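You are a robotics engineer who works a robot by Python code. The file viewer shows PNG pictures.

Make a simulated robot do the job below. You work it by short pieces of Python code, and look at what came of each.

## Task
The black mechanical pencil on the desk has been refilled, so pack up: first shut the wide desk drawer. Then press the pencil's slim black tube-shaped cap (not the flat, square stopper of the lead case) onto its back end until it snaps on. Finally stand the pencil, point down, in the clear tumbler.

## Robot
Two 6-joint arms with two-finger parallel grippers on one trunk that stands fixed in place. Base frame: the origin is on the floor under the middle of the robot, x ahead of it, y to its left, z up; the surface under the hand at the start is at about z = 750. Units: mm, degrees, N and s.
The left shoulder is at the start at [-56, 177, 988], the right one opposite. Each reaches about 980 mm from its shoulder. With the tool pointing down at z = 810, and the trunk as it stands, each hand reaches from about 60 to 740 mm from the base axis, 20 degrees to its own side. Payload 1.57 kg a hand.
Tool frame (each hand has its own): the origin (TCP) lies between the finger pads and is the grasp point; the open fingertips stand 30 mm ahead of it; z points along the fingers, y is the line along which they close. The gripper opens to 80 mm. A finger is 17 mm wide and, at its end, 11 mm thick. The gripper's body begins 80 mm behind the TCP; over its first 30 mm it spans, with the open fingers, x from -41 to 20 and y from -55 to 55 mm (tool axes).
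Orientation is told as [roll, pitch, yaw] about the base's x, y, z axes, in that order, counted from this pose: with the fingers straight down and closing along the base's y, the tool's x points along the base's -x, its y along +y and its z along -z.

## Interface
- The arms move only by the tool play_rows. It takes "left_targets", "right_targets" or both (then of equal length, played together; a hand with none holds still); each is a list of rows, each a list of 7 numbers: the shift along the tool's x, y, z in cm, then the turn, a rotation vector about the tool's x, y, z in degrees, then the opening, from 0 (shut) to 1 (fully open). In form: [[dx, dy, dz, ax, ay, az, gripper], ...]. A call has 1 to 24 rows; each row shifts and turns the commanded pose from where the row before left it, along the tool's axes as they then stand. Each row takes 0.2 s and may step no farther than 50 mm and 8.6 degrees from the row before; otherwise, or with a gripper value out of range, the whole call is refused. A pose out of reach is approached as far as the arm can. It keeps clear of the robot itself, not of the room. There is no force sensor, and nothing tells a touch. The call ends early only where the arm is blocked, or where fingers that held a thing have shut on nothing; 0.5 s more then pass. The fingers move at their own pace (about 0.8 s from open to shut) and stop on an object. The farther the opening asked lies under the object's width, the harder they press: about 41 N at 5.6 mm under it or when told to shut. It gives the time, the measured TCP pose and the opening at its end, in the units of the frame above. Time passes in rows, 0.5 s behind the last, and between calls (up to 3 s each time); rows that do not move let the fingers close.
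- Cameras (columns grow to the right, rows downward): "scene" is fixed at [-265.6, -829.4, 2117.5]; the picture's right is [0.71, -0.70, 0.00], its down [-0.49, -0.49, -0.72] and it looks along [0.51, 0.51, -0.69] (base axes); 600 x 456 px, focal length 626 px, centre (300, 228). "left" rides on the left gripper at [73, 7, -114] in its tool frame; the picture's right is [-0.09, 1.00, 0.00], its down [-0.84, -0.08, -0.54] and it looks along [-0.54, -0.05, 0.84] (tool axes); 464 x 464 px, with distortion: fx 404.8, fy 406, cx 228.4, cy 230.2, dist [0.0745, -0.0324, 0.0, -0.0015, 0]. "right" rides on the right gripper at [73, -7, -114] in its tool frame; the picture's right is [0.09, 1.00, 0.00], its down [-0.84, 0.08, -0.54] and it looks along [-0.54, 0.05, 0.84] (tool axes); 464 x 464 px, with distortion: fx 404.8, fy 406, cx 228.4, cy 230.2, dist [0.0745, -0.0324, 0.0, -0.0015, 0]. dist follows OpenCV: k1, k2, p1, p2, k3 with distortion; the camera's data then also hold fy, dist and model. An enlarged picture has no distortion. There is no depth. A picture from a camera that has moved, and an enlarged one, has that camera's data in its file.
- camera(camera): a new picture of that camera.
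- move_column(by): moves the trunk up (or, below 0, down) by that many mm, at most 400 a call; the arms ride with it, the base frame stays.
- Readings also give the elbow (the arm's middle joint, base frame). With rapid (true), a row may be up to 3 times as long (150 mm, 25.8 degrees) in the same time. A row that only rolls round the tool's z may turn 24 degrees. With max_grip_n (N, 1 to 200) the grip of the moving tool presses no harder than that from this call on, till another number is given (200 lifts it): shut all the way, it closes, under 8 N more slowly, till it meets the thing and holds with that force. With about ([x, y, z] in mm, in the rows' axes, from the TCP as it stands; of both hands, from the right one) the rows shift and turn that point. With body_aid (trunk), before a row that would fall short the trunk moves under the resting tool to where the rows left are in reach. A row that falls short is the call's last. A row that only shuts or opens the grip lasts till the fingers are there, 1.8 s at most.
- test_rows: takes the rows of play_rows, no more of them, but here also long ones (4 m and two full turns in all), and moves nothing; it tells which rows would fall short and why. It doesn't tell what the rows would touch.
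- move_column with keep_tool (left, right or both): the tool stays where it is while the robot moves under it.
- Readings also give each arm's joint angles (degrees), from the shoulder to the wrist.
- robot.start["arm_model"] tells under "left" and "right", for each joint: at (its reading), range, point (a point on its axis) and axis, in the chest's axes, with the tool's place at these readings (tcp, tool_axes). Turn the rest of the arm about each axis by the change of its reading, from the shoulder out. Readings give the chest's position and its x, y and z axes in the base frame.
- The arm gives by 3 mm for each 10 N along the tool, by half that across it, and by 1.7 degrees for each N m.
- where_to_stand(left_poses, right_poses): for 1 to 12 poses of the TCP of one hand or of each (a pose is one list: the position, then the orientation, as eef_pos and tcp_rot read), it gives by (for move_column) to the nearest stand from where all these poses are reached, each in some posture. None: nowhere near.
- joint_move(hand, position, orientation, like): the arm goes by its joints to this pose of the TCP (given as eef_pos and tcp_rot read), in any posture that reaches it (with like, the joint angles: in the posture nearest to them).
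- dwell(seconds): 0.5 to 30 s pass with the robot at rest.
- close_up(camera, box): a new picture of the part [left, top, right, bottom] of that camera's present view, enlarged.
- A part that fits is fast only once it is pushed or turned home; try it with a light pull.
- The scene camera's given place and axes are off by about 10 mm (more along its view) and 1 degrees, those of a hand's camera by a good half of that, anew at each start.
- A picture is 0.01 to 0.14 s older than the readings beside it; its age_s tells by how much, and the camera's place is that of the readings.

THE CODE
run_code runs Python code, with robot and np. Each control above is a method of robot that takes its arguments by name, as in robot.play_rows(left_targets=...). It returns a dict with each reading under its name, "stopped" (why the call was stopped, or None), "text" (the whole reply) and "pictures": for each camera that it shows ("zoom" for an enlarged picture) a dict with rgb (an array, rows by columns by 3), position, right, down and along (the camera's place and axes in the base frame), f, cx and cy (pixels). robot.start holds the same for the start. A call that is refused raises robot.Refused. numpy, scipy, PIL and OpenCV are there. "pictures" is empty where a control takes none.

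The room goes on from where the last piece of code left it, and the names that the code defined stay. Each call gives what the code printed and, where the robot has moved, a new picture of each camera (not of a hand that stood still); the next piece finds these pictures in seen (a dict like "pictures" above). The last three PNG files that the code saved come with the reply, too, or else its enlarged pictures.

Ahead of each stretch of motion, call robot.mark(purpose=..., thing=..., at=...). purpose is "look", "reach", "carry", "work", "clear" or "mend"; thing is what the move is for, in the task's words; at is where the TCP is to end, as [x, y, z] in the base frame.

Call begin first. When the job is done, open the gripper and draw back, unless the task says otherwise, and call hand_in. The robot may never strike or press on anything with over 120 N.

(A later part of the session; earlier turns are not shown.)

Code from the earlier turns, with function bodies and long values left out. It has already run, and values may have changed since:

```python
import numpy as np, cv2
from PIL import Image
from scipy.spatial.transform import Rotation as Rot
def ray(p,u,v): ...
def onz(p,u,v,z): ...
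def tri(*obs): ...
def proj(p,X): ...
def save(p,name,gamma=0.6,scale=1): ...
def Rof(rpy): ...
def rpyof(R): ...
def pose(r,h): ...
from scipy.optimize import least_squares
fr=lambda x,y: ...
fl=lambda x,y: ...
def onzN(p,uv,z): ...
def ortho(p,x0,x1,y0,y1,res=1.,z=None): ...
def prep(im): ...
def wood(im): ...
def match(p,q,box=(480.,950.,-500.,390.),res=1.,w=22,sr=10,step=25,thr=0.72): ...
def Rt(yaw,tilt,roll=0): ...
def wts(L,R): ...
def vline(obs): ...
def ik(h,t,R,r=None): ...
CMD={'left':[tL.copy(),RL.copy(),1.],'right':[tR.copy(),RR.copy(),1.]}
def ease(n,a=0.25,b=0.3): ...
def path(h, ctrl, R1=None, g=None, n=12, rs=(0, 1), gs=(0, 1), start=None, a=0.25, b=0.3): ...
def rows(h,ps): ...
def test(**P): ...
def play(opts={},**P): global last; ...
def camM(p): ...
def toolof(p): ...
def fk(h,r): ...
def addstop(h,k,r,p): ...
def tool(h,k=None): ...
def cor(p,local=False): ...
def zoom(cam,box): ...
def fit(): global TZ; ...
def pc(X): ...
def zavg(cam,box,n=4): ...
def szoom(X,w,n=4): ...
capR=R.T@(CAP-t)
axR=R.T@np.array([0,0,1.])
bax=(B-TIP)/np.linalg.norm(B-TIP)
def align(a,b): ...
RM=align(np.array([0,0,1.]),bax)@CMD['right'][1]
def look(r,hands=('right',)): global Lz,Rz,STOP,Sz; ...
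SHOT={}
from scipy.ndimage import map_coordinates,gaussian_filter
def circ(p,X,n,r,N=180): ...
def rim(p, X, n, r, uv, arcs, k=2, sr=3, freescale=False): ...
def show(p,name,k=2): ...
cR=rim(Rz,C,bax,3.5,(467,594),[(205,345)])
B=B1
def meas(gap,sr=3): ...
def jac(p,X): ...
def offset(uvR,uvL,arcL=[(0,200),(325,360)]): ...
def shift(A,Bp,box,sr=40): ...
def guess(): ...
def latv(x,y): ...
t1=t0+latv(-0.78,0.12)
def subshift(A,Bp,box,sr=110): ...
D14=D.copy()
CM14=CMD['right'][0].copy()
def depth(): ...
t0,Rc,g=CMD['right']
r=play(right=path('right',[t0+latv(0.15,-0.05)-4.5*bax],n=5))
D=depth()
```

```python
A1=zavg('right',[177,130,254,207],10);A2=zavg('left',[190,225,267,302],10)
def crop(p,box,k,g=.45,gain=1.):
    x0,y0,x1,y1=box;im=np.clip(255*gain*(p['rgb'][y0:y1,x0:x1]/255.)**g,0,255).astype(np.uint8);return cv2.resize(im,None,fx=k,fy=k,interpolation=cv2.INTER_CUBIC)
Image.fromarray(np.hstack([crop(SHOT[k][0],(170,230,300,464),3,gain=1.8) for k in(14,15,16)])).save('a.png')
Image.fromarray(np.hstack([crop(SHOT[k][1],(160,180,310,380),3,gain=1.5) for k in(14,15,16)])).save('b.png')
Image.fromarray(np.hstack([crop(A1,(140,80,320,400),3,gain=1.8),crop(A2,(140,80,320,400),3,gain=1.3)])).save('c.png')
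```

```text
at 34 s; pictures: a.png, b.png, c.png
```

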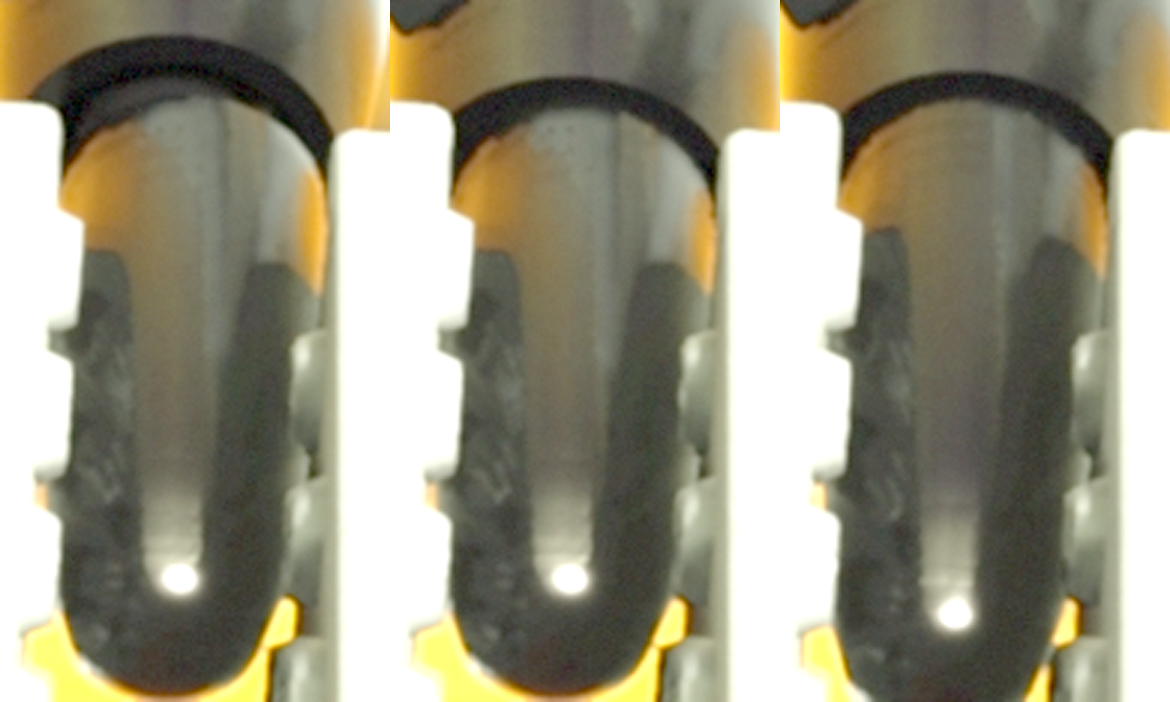

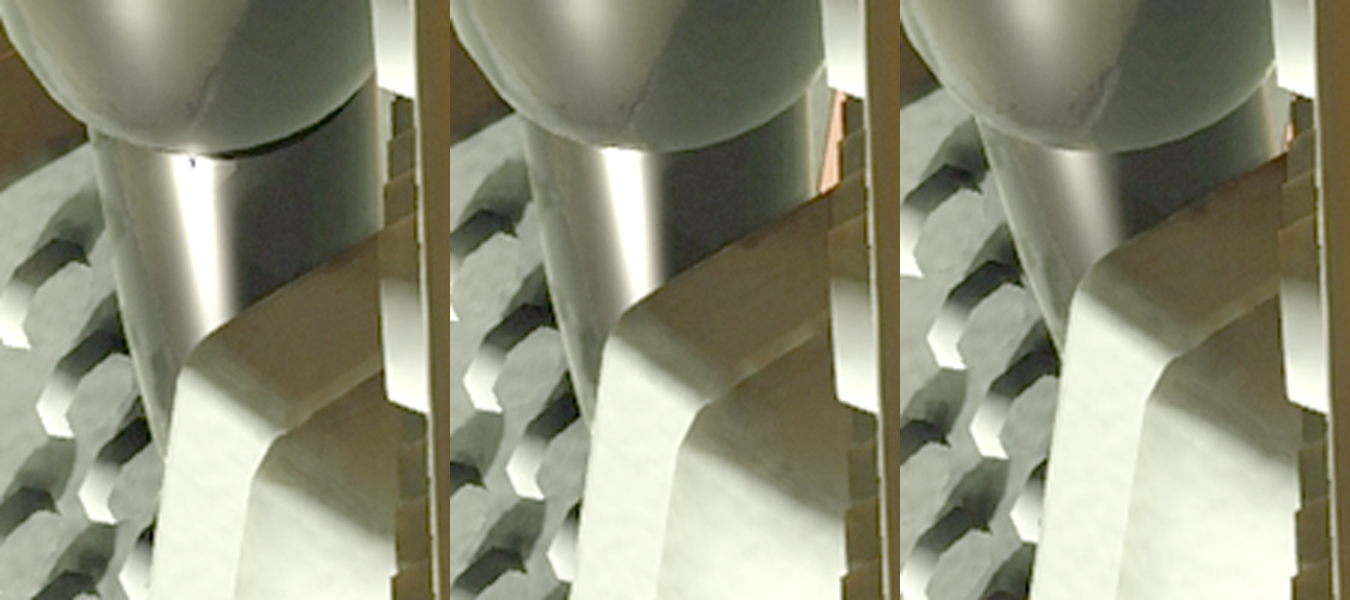

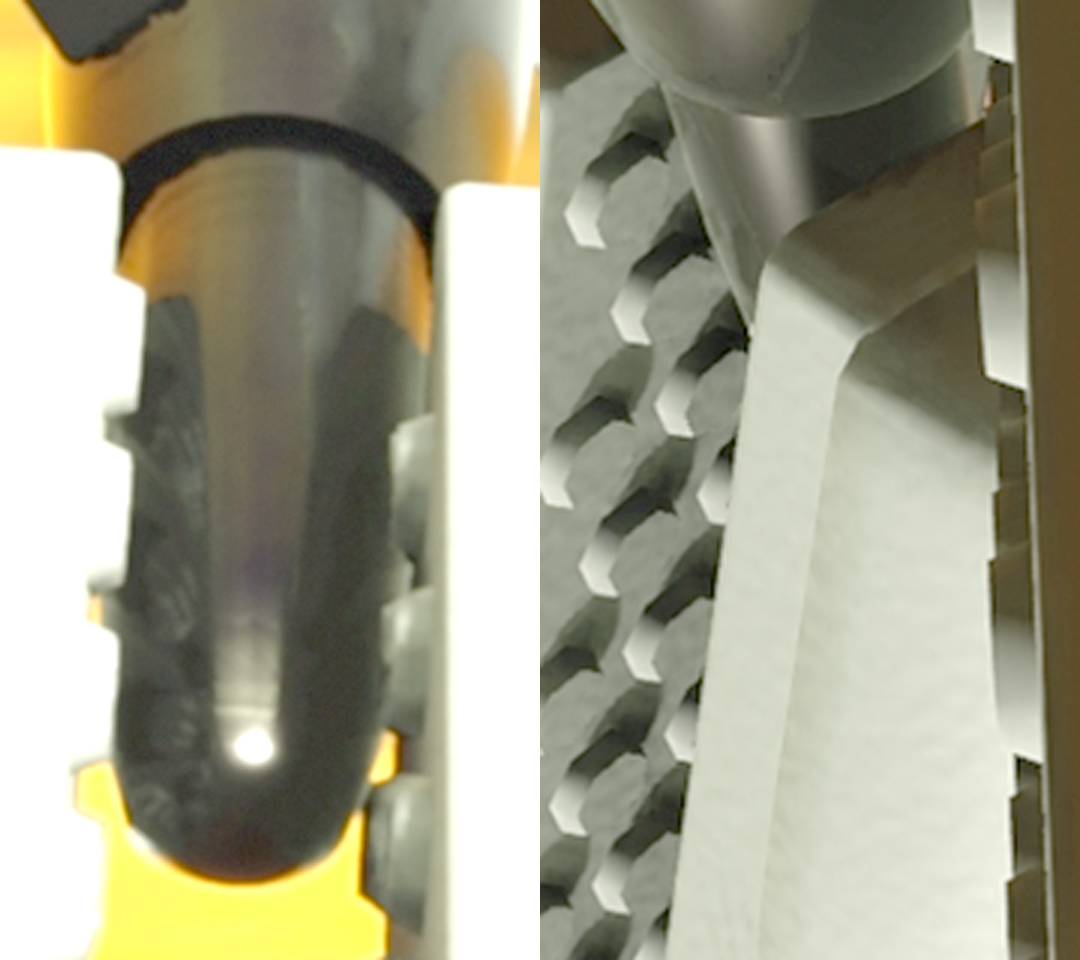

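```python
t0,Rc,g=CMD['right']
robot.mark(purpose='work',thing='slim black tube-shaped cap (light pull)',at=[float(v) for v in (t0+9.1*bax).round()])
r=play(right=path('right',[t0+9.1*bax],n=6));look(r)
D=depth()
def strips(ks):
    Image.fromarray(np.hstack([crop(SHOT[k][0],(170,230,300,464),3,gain=1.8) for k in ks])).save('a.png')
    Image.fromarray(np.hstack([crop(SHOT[k][1],(160,180,310,380),3,gain=1.5) for k in ks])).save('b.png')
strips((15,16,17))
```

```text
t 35.1 stopped None chest [-84.0, 0.5, 992.0]
left [583.3  -8.5 902.9] [-2.0, -86.9, -43.9] gap 12.7 err [ 0.66 -0.27  0.93] [-0.    0.15  0.1 ] [-3.1, 39.8, 0.0, 147.2, 94.0, 43.0, -98.9]
right [608.7 -40.7 959.6] [13.3, -2.1, -2.2] gap 5.5 err [-0.43 -1.82 -2.26] [-0.01  0.25 -0.17] [-7.9, 38.0, 0.0, 88.4, 11.8, 77.6, 7.7]
   right 17 [608.7 -40.7 959.6] [13.3 -2.1 -2.2]
   right 17 [610.91 -39.73 961.59] [13.2  -2.05 -2.28]
   right 17 [611.46 -39.77 959.53] [13.23 -2.07 -2.29]
hand along -3.541639662082348 commanded -2.824298814162028 lat [ 0.44  0.1  -0.07] res [-0.02 -0.02 -0.02 -0.01] 0.9906822 0.9979414
pencil slip px (array([ 0.01, -0.14]), np.float32(0.9600978)) cap slip px (array([-1.57, 11.91]), np.float32(0.9899542)) left hand in scene px (array([ 0.83, -0.53]), np.float32(0.9959387))
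at 35 s; pictures: scene, right, c.png, a.png, b.png
```

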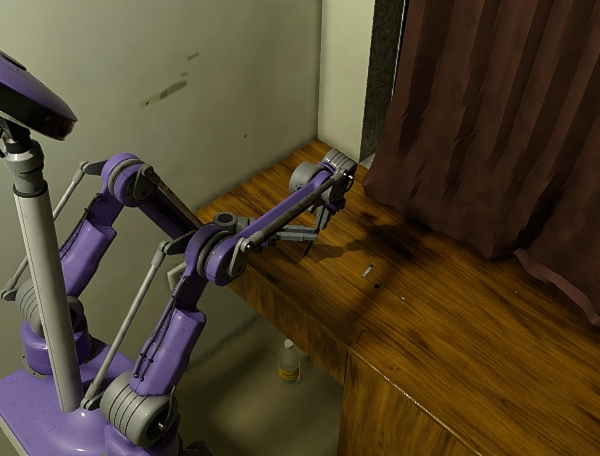

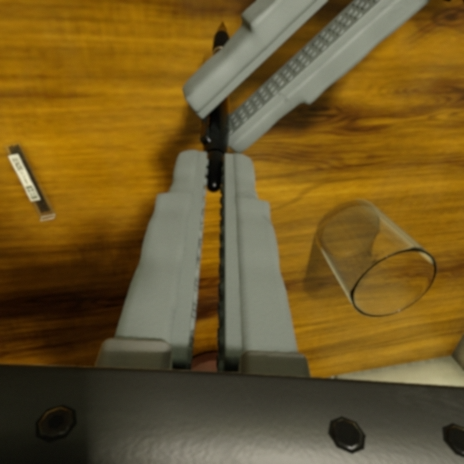

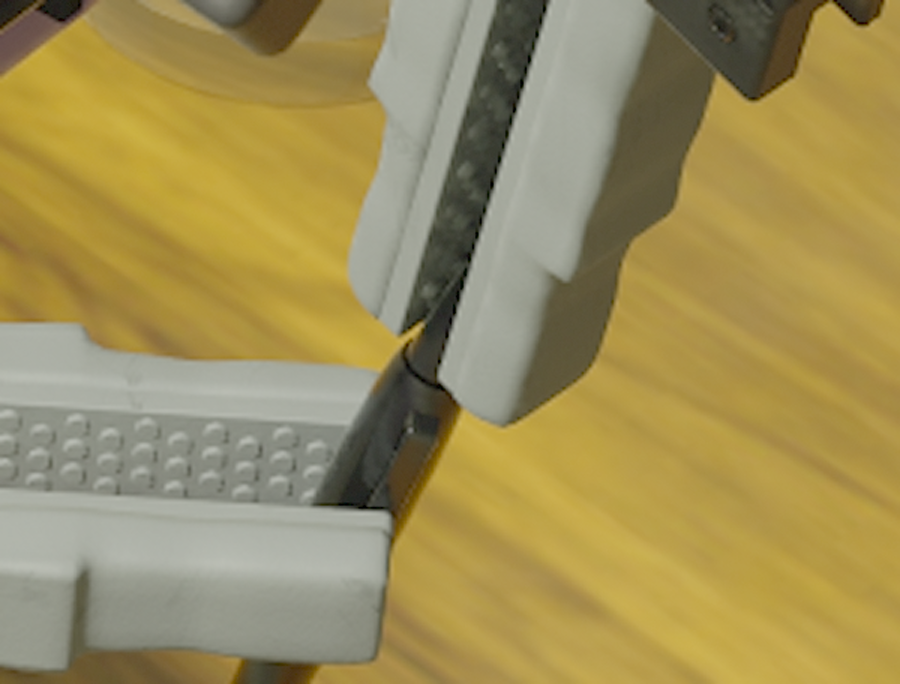

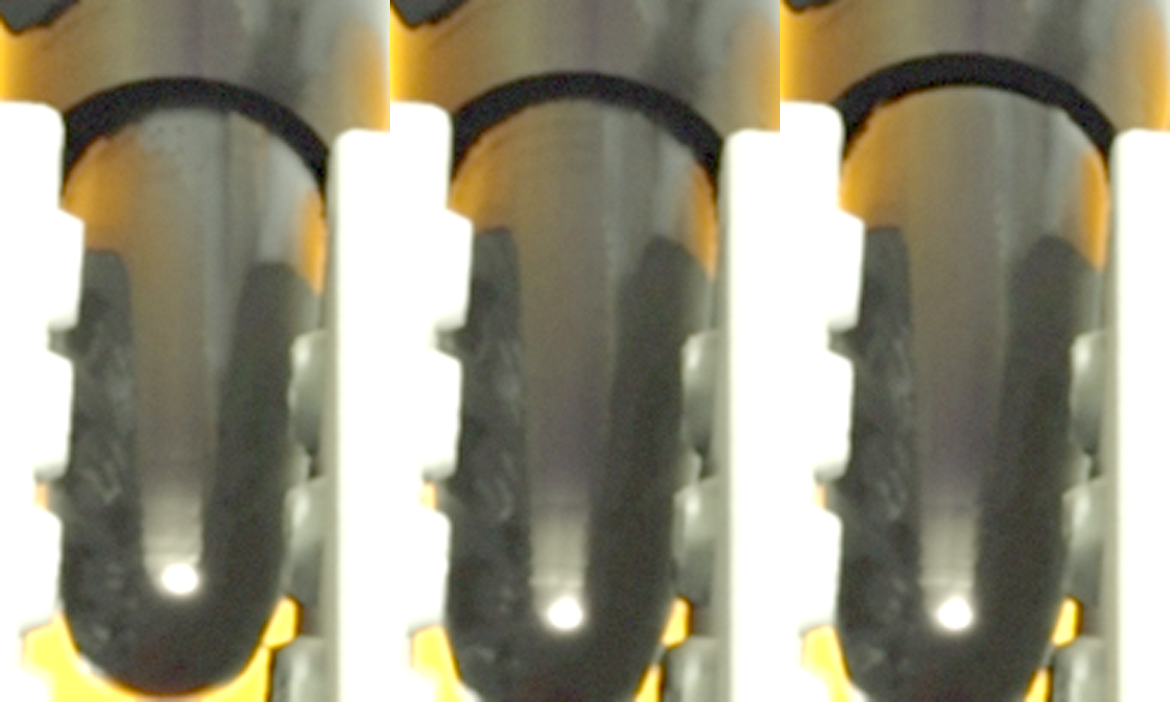

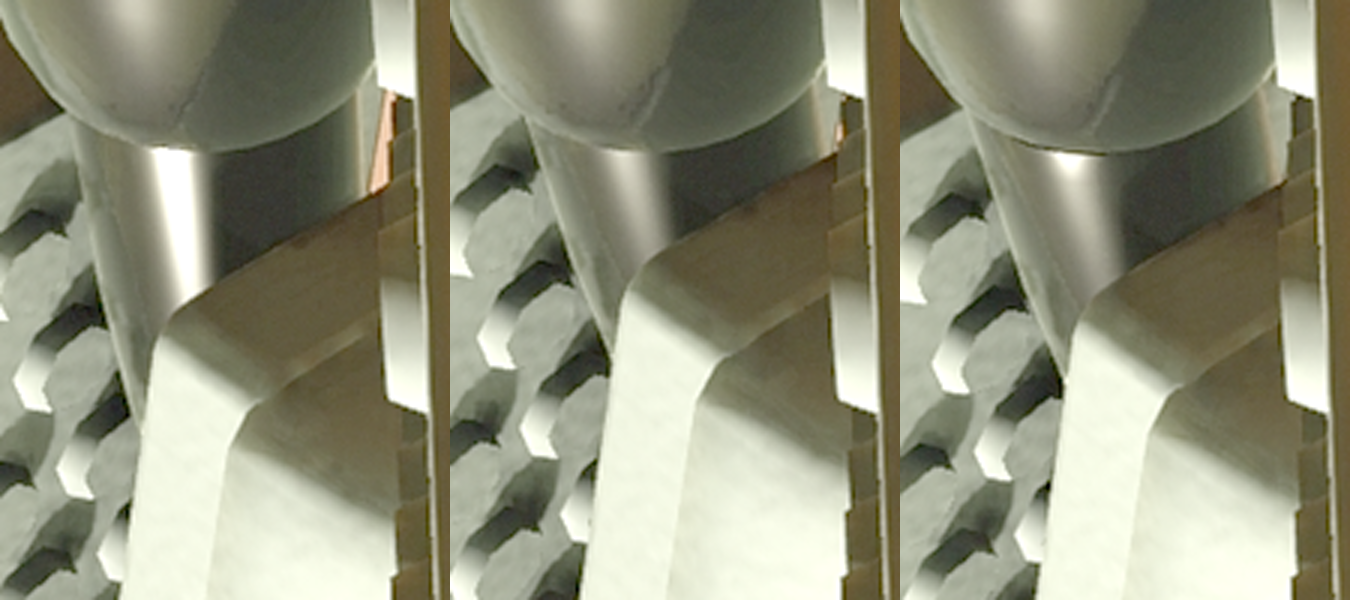

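```python
tr,Rr=tool('right');yR=Rr[:,1]
def edge_line(p,u0,v0,u1,v1):
    im=gaussian_filter(((p['rgb']/255.)**.5).mean(-1),.7);U=[];V=np.arange(v0,v1,1.)
    for v in V:
        uc=u0+(u1-u0)*(v-v0)/(v1-v0);us=np.arange(uc-2.5,uc+2.5,.1);g=abs(np.gradient(map_coordinates(im,[np.full_like(us,v-.5),us-.5],order=3)));U.append(us[g.argmax()])
    o=least_squares(lambda x:x[0]+x[1]*(V-v0)-U,[u0,.3],loss='cauchy',f_scale=.3);return np.degrees(np.arctan(o.x[1]))
print(edge_line(SHOT[15][1],160+78/3,180+140/3,160+138/3,180+395/3),edge_line(SHOT[17][1],160+78/3,180+135/3,160+163/3,180+362/3))
for th in(0,4,6,7,8):
    Q=Rot.from_rotvec(np.radians(th)*yR).as_matrix();a=Q@Rr@axR;d=proj(cor(Lz),B+10*a)-proj(cor(Lz),B)
    C=tr+Rr@capR;near=C+Q@(3.5*np.cross(Rr@axR,yR));dd=proj(cor(Rz),C+15.2*a)-proj(cor(Rz),near)
    print(th,a,np.degrees(np.arctan2(d[0],d[1])),dd)
Rz['draw']=[]
print(rim(Rz,B-3.5*bax,Rot.from_rotvec(np.radians(6.5)*yR).apply(Rr@axR),3.5,(466,584),[(205,345)])-cR)
```

```text
13.68185357294526 18.874776644539192
0 [ 0.22 -0.23  0.95] 6.716934658085874 [-10.15 163.54]
4 [ 0.29 -0.23  0.93] 11.694591331812914 [-10.85 171.89]
6 [ 0.32 -0.23  0.92] 14.391296417915735 [-11.18 175.69]
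7 [ 0.33 -0.22  0.91] 15.794474318510947 [-11.34 177.5 ]
8 [ 0.35 -0.22  0.91] 17.235089449169443 [-11.49 179.25]
rim right [468.99 584.35] r 3.5 mad 0.11
[ 1.44 -6.18]
at 35 s; pictures: none, as the robot has not moved
```

```python
capR2=capR+Rr.T@latv(-0.72,0.05)+0.15*axR
t0,Rc,g=CMD['right'];c0=t0+Rc@capR2
def cp(c,ang): 
    R=Rc@Rot.from_rotvec([0,np.radians(-ang),0]).as_matrix();return [c-R@capR2,R,0.]
Q=Rot.from_rotvec([0,np.radians(6.5),0]).as_matrix();axR2=Q@axR
print(cp(c0,6.5)[1]@axR2,bax)
PR=[cp(c0+latv(x,0.05)-z*bax,a) for x,z,a in((.4,.7,0),(.9,1.5,0.3),(1.2,1.9,1.2),(1.3,2.0,2.6),(1.3,2.1,4.0),(1.25,2.2,5.3),(1.2,2.4,6.2),(1.1,2.7,6.5))]
robot.mark(purpose='mend',thing='slim black tube-shaped cap',at=[float(v) for v in PR[-1][0].round()])
r=play(right=PR);look(r)
print('pencil slip',subshift(SHOT[14][1],Lz,(200,130,310,350),40),'cap',subshift(SHOT[14][0],Rz,(420,800,500,880),20),'left in scene',subshift(SHOT[13][2],Sz,(200,640,560,890),10))
```

```text
[ 0.21 -0.23  0.95] [ 0.21 -0.23  0.95]
t 36.9 stopped None chest [-84.1, 0.5, 992.0]
left [582.2  -7.6 903.1] [-1.4, -86.7, -44.6] gap 12.7 err [-0.44  0.63  1.13] [0.16 0.27 0.  ] [-3.1, 39.7, 0.0, 147.1, 93.6, 42.9, -98.6]
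right [605.6 -39.9 958.6] [13.6, -8.6, -3.6] gap 5.5 err [ 0.08 -1.79 -0.48] [ 0.14  0.07 -0.04] [-8.3, 32.5, 0.0, 93.4, 10.9, 70.9, 8.2]
   right 18 [605.6 -39.9 958.6] [13.6 -8.6 -3.6]
   right 18 [606.18 -39.84 958.82] [13.47 -8.67 -3.65]
   right 18 [608.17 -40.1  957.6 ] [13.53 -8.59 -3.72]
pencil slip (array([ 0.15, -0.23]), np.float32(0.9253533)) cap (array([-2.52, 13.16]), np.float32(0.9667924)) left in scene (array([0.6 , 2.76]), np.float32(0.99719125))
at 37 s; pictures: scene, right, a.png, b.png, c.png
```

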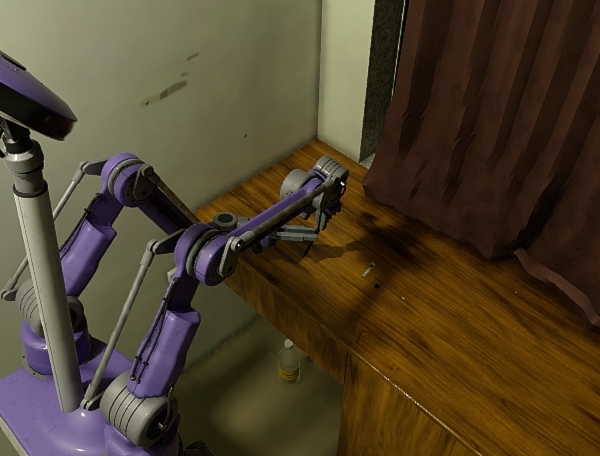

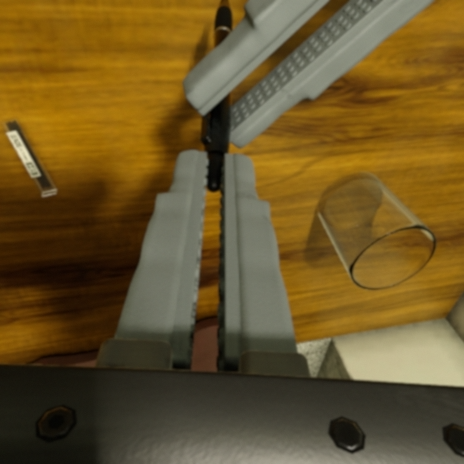

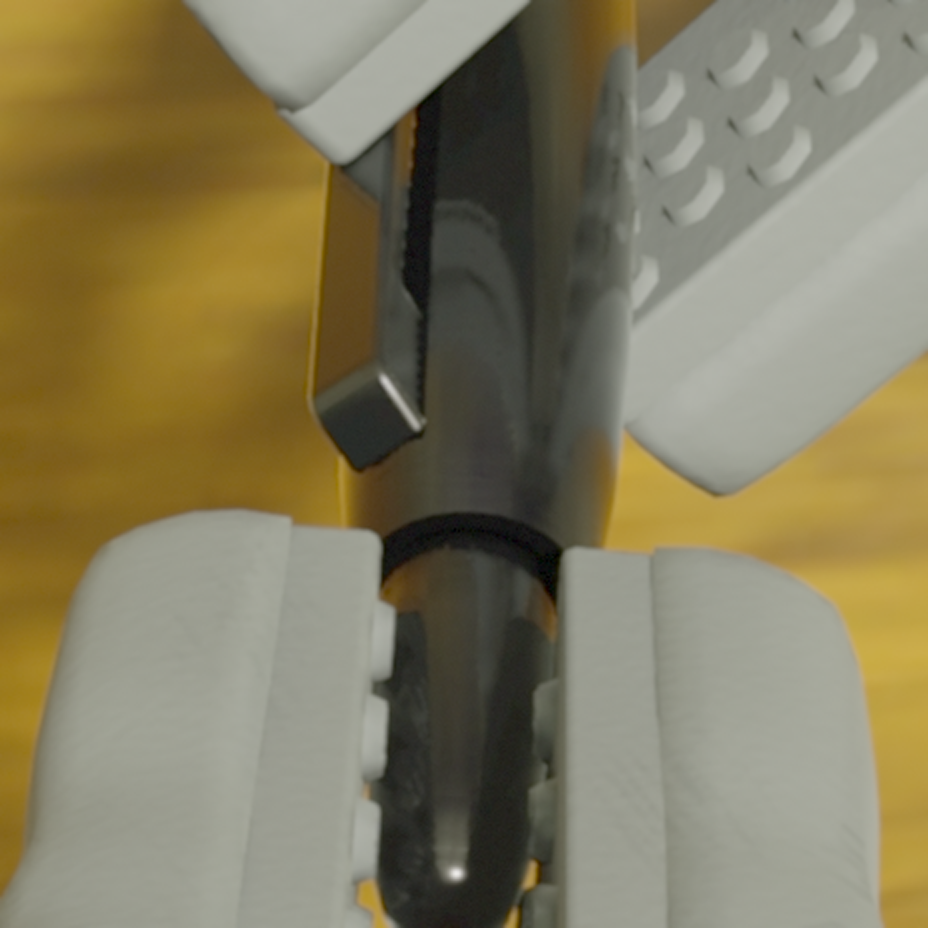

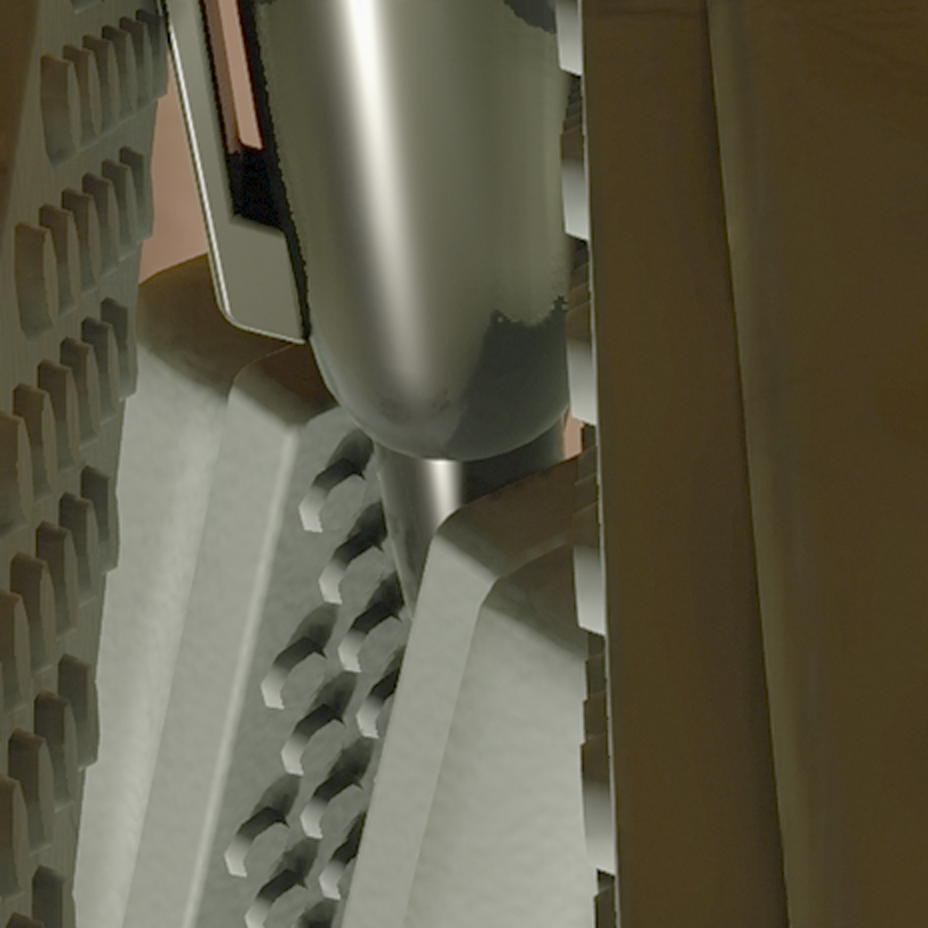

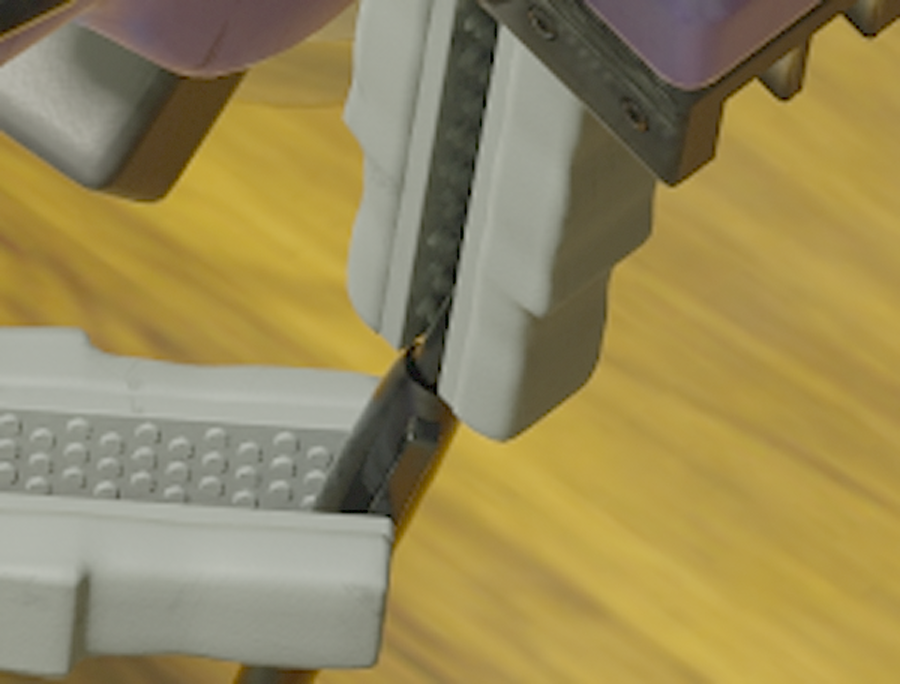

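```python
Ft=np.array([8.0,-3.4,29.7]);D12=np.array([-0.61,-0.15,0.1])+1.653*bax
def depth2(uvR,cap=None):
    cap=capR2 if cap is None else cap
    a,b,c=SHOT[12];_,R12=tool('right',12);tn,Rn=tool('right')
    s2,q2=subshift(b,Lz,(250,530,330,610),130)
    Rz['draw']=[];b_=rim(Rz,B-3.6*bax,bax,4.42,uvR,[(235,320)],sr=2.5)
    F12=B+D12+R12@(Ft-capR)
    def res(D):
        F=B+D+Rn@(Ft-cap);r1=proj(cor(Lz),F)-proj(cor(Lz),F12)-s2
        m=cap+Rn.T@(-D-3.6*bax);m12=capR+R12.T@(-D12-3.6*bax)
        return np.r_[r1,proj(cor(Rz,True),m)-proj(cor(Rz,True),m12)-(b_-np.array([473.6,527.73])/2)]
    o=least_squares(res,-4*bax);D=o.x
    print('base along',D@bax,'lat',D-(D@bax)*bax,'res',o.fun,q2,'feature',2*s2+[290,570]);return D
D=depth2((467,592))
def cmdbase(): 
    t,R,_=CMD['right'];X=t+R@capR2-(CM14+RM@capR)+D14+latv(-.39,-.65)-0.4*bax;print('free base along',X@bax,'lat',X-(X@bax)*bax)
cmdbase()
print(edge_line(Lz,189,228,206,298))
strips((15,17,18));show(Rz,'c.png')
```

```text
rim right [471.07 596.54] r 4.42 mad 0.1
base along -4.7328448448496445 lat [ 0.42 -0.03 -0.1 ] res [-0.74 -0.38 -0.72 -0.53] 0.98677224 feature [295.53 428.34]
free base along -5.77708772873193 lat [ 0.26 -0.46 -0.17]
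12.049451710074099
at 37 s; pictures: a.png, b.png, c.png
```

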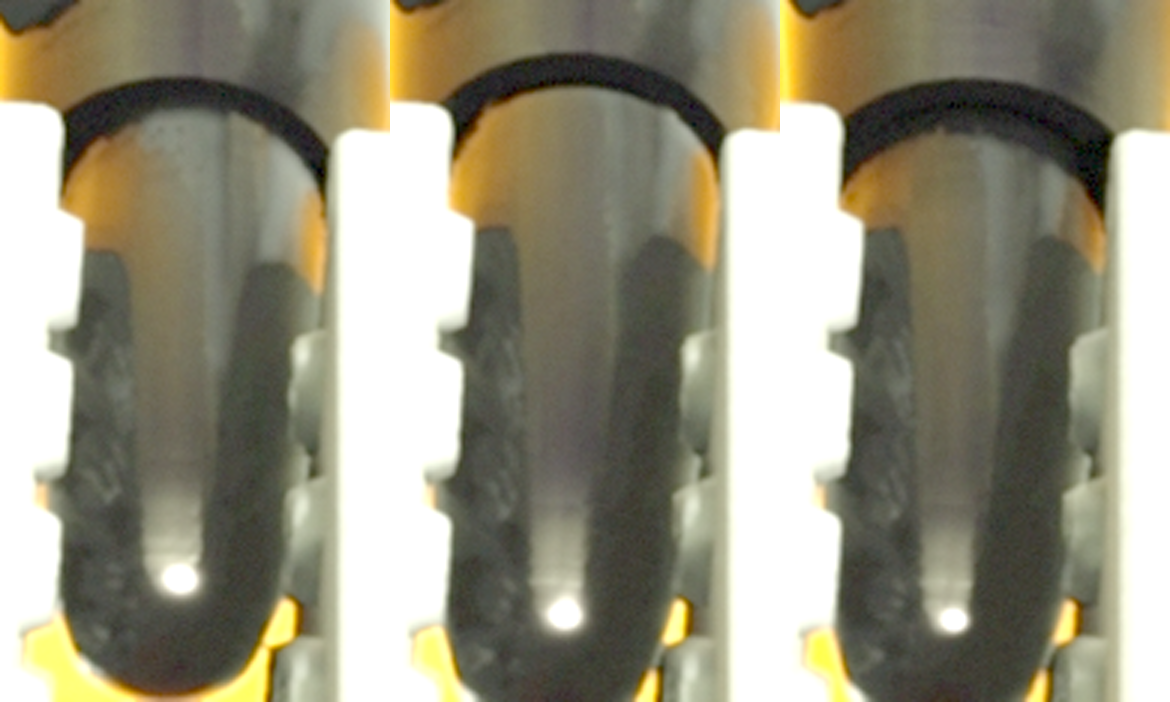

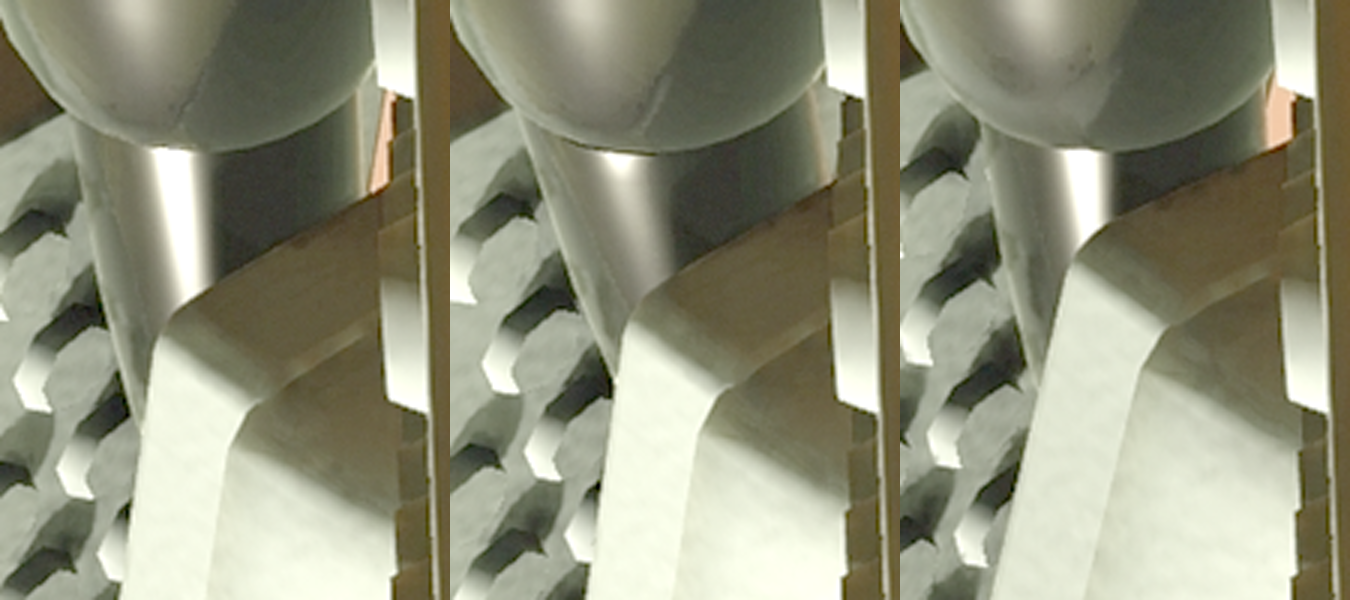

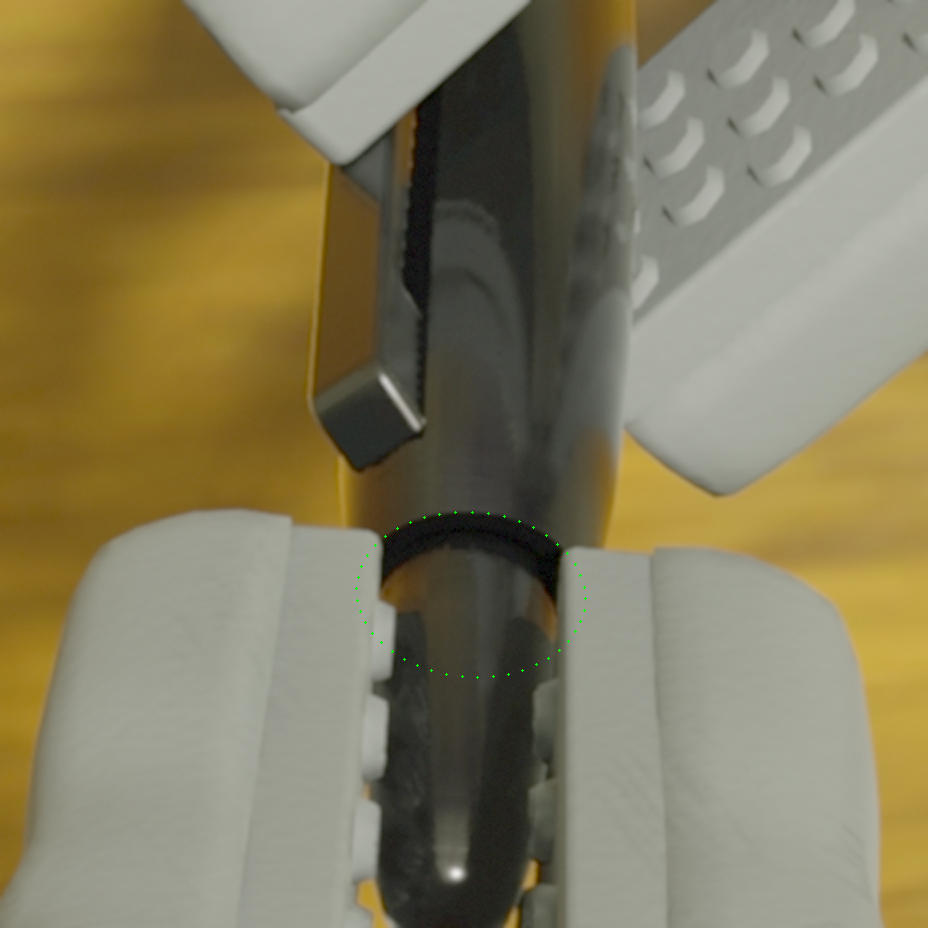

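```python
def cmdbase(): 
    t,R,_=CMD['right'];X=t+R@capR2-(CM14+RM@capR)+D14+latv(-.09,-.17)-0.4*bax;print('free base along',X@bax,'lat',X-(X@bax)*bax)
def report():
    print('pencil slip',subshift(SHOT[14][1],Lz,(200,130,290,300),40),'cap vs 18',subshift(SHOT[18][0],Rz,(420,840,500,900),12),'left in scene',subshift(SHOT[13][2],Sz,(200,640,460,860),20))
    g_=np.array([471.07,596.54])+2*subshift(SHOT[18][0],Rz,(300,350,430,480))[0]
    D=depth2(g_);cmdbase();return D
t0,Rc,g=CMD['right'];t1=t0+latv(-0.25,0.2)-3.5*bax
robot.mark(purpose='work',thing='slim black tube-shaped cap',at=[float(v) for v in t1.round()])
r=play(right=path('right',[t1],n=5));look(r);D=report()
```

```text
t 38.0 stopped None chest [-84.1, 0.5, 992.0]
left [581.9  -7.3 902.9] [-1.2, -86.6, -44.9] gap 12.7 err [-0.74  0.93  0.93] [ 0.24  0.33 -0.1 ] [-3.1, 39.7, 0.0, 147.1, 93.6, 43.0, -98.5]
right [605.5 -39.6 956.7] [13.3, -8.8, -3.7] gap 5.5 err [ 0.97 -2.5   0.84] [-0.17 -0.12 -0.18] [-8.5, 32.3, 0.0, 93.9, 10.7, 70.7, 8.3]
   right 19 [605.5 -39.6 956.7] [13.3 -8.8 -3.7]
   right 19 [604.78 -39.63 958.02] [13.29 -8.93 -3.59]
   right 19 [607.07 -38.62 955.73] [13.42 -8.8  -3.61]
pencil slip (array([ 0.23, -0.34]), np.float32(0.91838574)) cap vs 18 (array([0.01, 0.05]), np.float32(0.9996229)) left in scene (array([-0.97,  3.86]), np.float32(0.99509037))
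rim right [471.04 629.01] r 4.42 mad 0.1
base along -6.457038150619554 lat [ 0.36 -0.13 -0.11] res [-0.5  -0.26 -0.49 -0.36] 0.96050113 feature [287.13 397.35]
free base along -9.277087728731962 lat [ 0.31  0.22 -0.02]
at 38 s; pictures: scene, a.png, b.png, c.png
```

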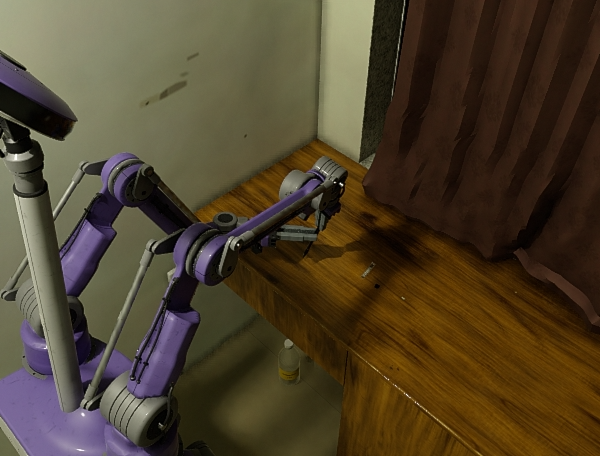

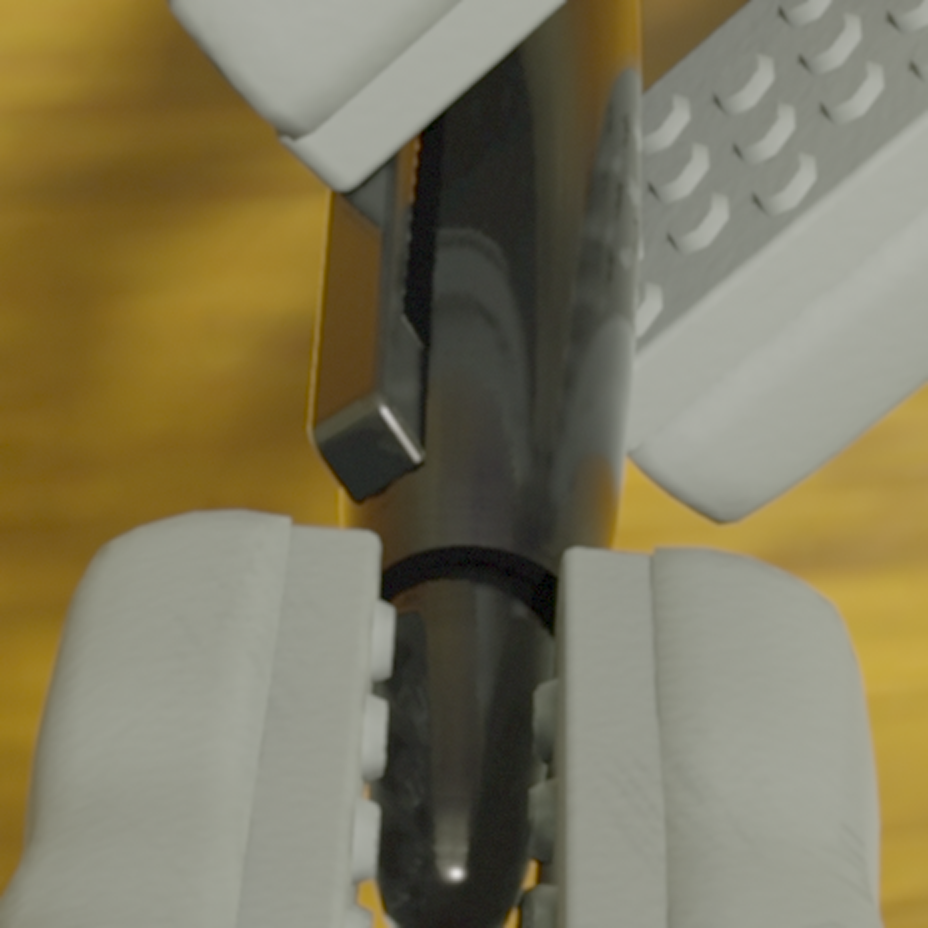

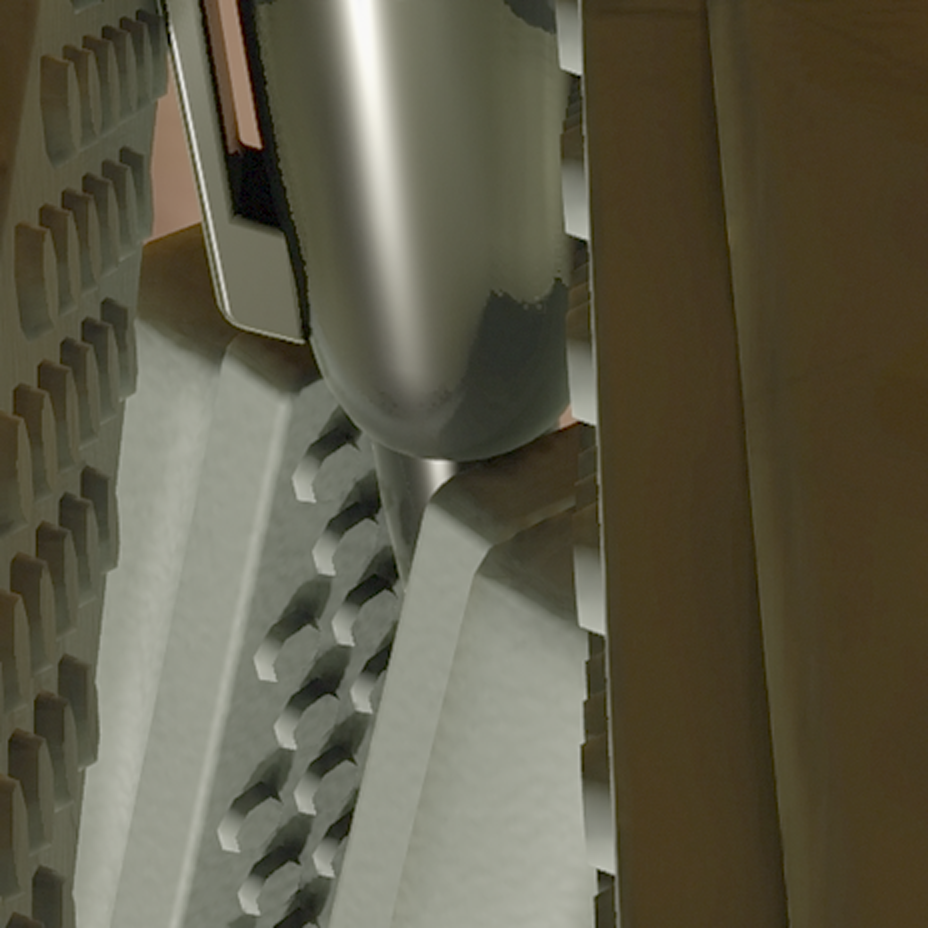

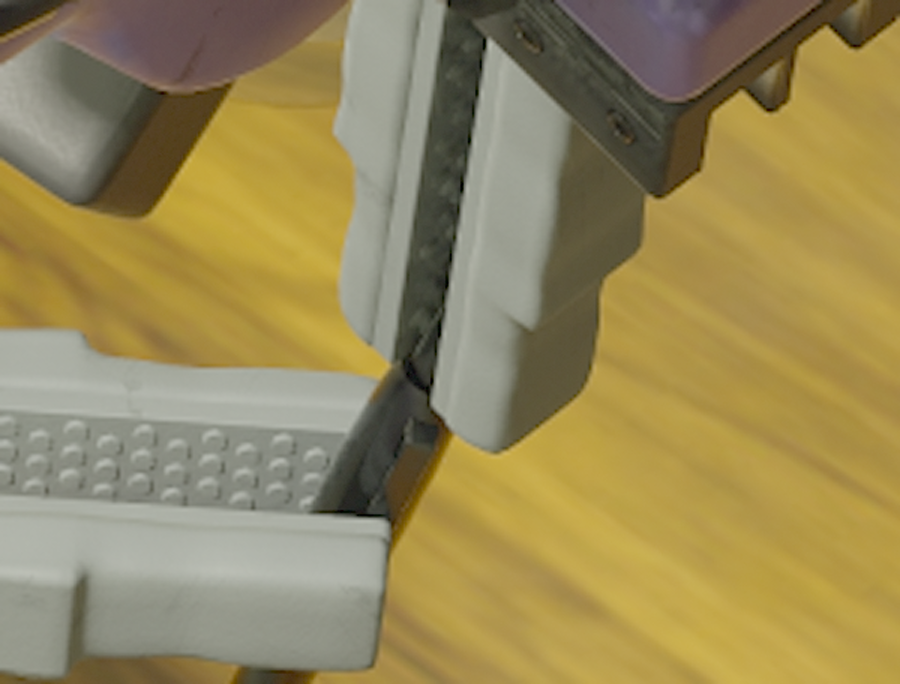

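```python
t0,Rc,g=CMD['right'];t1=t0+latv(-0.1,0.15)-3.5*bax
r=play(right=path('right',[t1],n=5));look(r);D=report()
```

```text
t 39.2 stopped None chest [-84.1, 0.5, 992.0]
left [581.6  -6.7 901.5] [-0.9, -86.4, -45.1] gap 12.7 err [-1.04  1.53 -0.47] [0.39 0.46 0.  ] [-3.0, 39.7, 0.0, 147.2, 93.2, 42.9, -98.3]
right [606.  -38.5 955. ] [13.3, -8.9, -3.7] gap 5.5 err [ 2.31 -2.35  2.4 ] [-0.18 -0.22 -0.18] [-8.5, 32.3, 0.0, 94.2, 10.7, 70.6, 8.3]
   right 20 [606.  -38.5 955. ] [13.3 -8.9 -3.7]
   right 20 [604.9  -39.03 955.46] [13.44 -8.9  -3.72]
   right 20 [607.09 -38.6  954.18] [13.43 -8.9  -3.64]
pencil slip (array([ 0.28, -0.4 ]), np.float32(0.9162499)) cap vs 18 (array([0.01, 0.08]), np.float32(0.9995844)) left in scene (array([-3.98,  6.9 ]), np.float32(0.9959048))
rim right [469.2  641.52] r 4.42 mad 0.1
base along -6.979299340460691 lat [ 0.22 -0.08 -0.07] res [-0.62 -0.32 -0.61 -0.45] 0.96721476 feature [283.7  391.14]
free base along -12.777087728731914 lat [0.21 0.37 0.04]
at 39 s; pictures: scene, a.png, b.png, c.png
```

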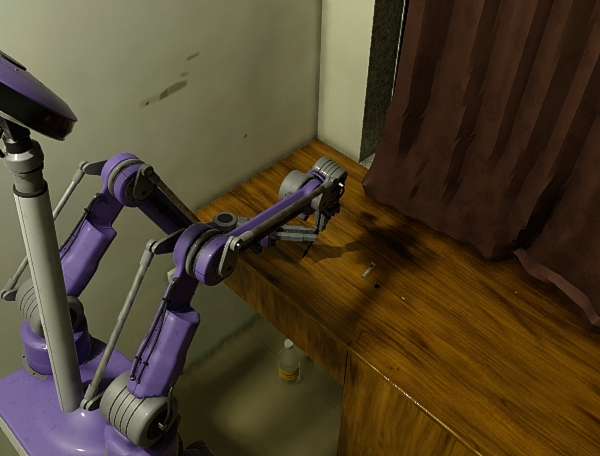

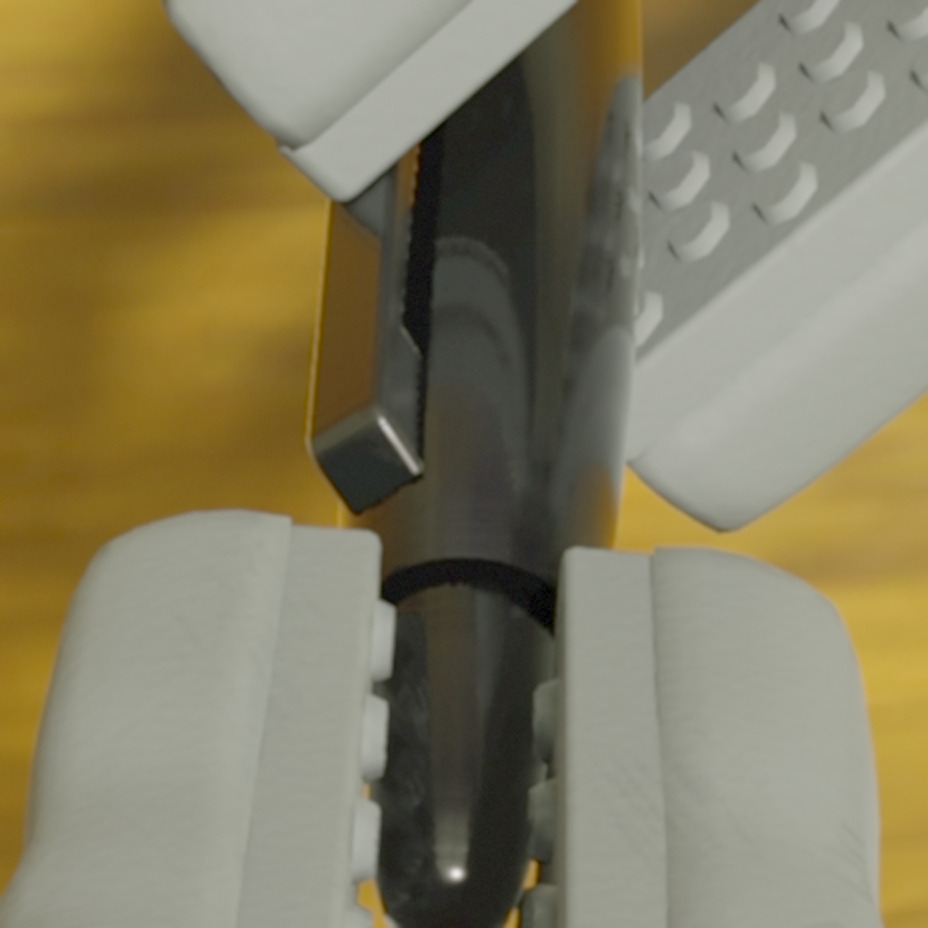

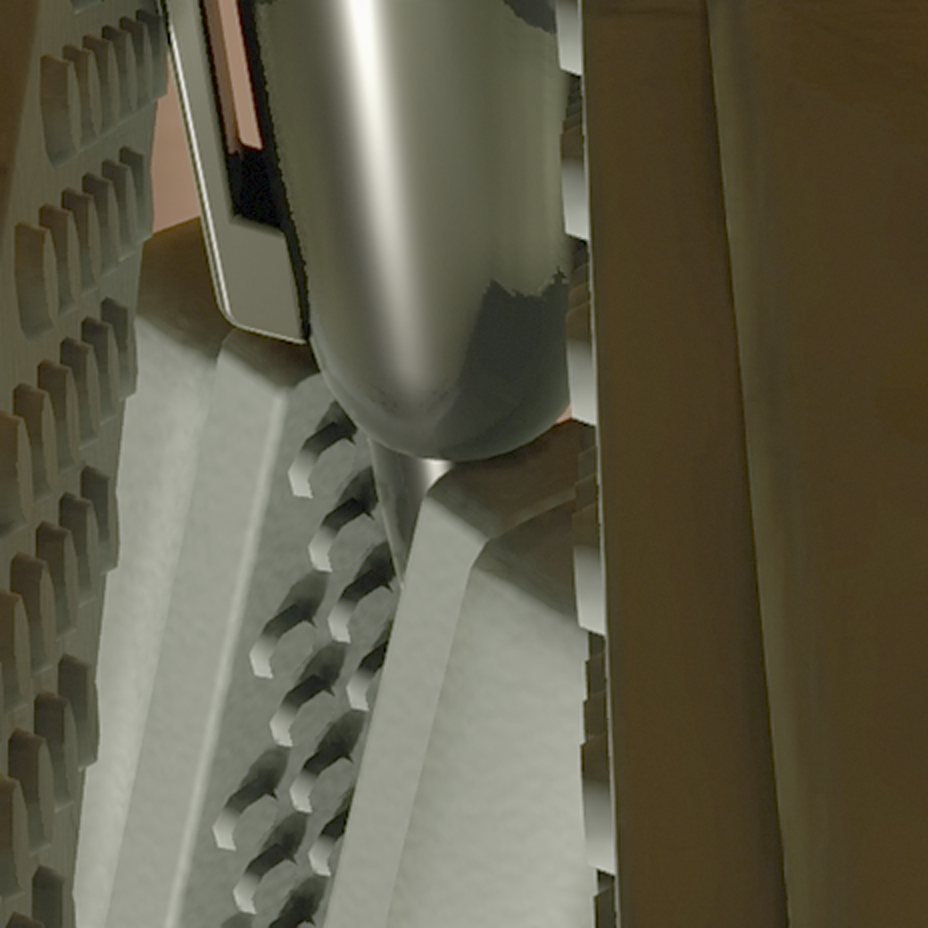

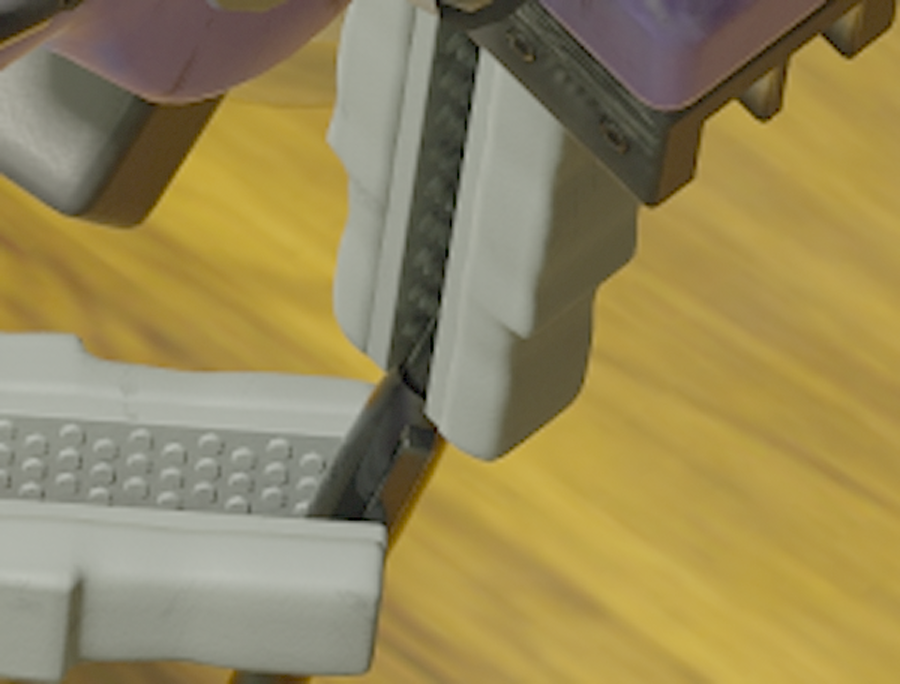

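```python
t0,Rc,g=CMD['right'];t1=t0+latv(0.1,0.05)-3.0*bax
r=play(right=path('right',[t1],n=4));look(r);D=report()
tn,Rn=tool('right')
for X in((8.5,-3,30),(6,-3,30),(4.5,-3,30),(8.5,-7,30)):
    F=D+Rn@(np.array(X)-capR2);print(X,'above barrel mouth',F@bax+3.6,'radius',np.linalg.norm(F-(F@bax)*bax))
```

```text
t 40.2 stopped None chest [-84.1, 0.5, 992.0]
left [582.3  -6.5 900.2] [-0.5, -86.2, -45.3] gap 12.7 err [-0.34  1.73 -1.77] [0.55 0.58 0.2 ] [-3.0, 39.7, 0.0, 147.2, 92.9, 42.9, -98.1]
right [605.  -39.2 955.7] [13.3, -8.9, -3.7] gap 5.5 err [ 1.85 -3.79  5.96] [-0.18 -0.22 -0.18] [-8.5, 32.2, 0.0, 94.5, 10.7, 70.6, 8.4]
   right 21 [605.  -39.2 955.7] [13.3 -8.9 -3.7]
   right 21 [604.97 -37.96 954.02] [13.44 -8.94 -3.73]
   right 21 [606.28 -38.7  952.95] [13.45 -8.87 -3.74]
pencil slip (array([ 0.28, -0.43]), np.float32(0.9148219)) cap vs 18 (array([-0.01,  0.08]), np.float32(0.99952495)) left in scene (array([-5.96, 10.07]), np.float32(0.995819))
rim right [468.82 645.48] r 4.42 mad 0.09
base along -7.159032650225775 lat [ 0.18 -0.08 -0.06] res [-0.61 -0.32 -0.59 -0.44] 0.9679031 feature [282.5  388.57]
free base along -15.77708772873196 lat [0.31 0.42 0.03]
(8.5, -3, 30) above barrel mouth 0.5924964721933219 radius 7.275626787304266
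(6, -3, 30) above barrel mouth 1.519531761808992 radius 5.292509582749518
(4.5, -3, 30) above barrel mouth 2.0757529355783935 radius 4.269799357539416
(8.5, -7, 30) above barrel mouth 0.5958544973744346 radius 9.72862059730762
at 40 s; pictures: scene, a.png, b.png, c.png
```

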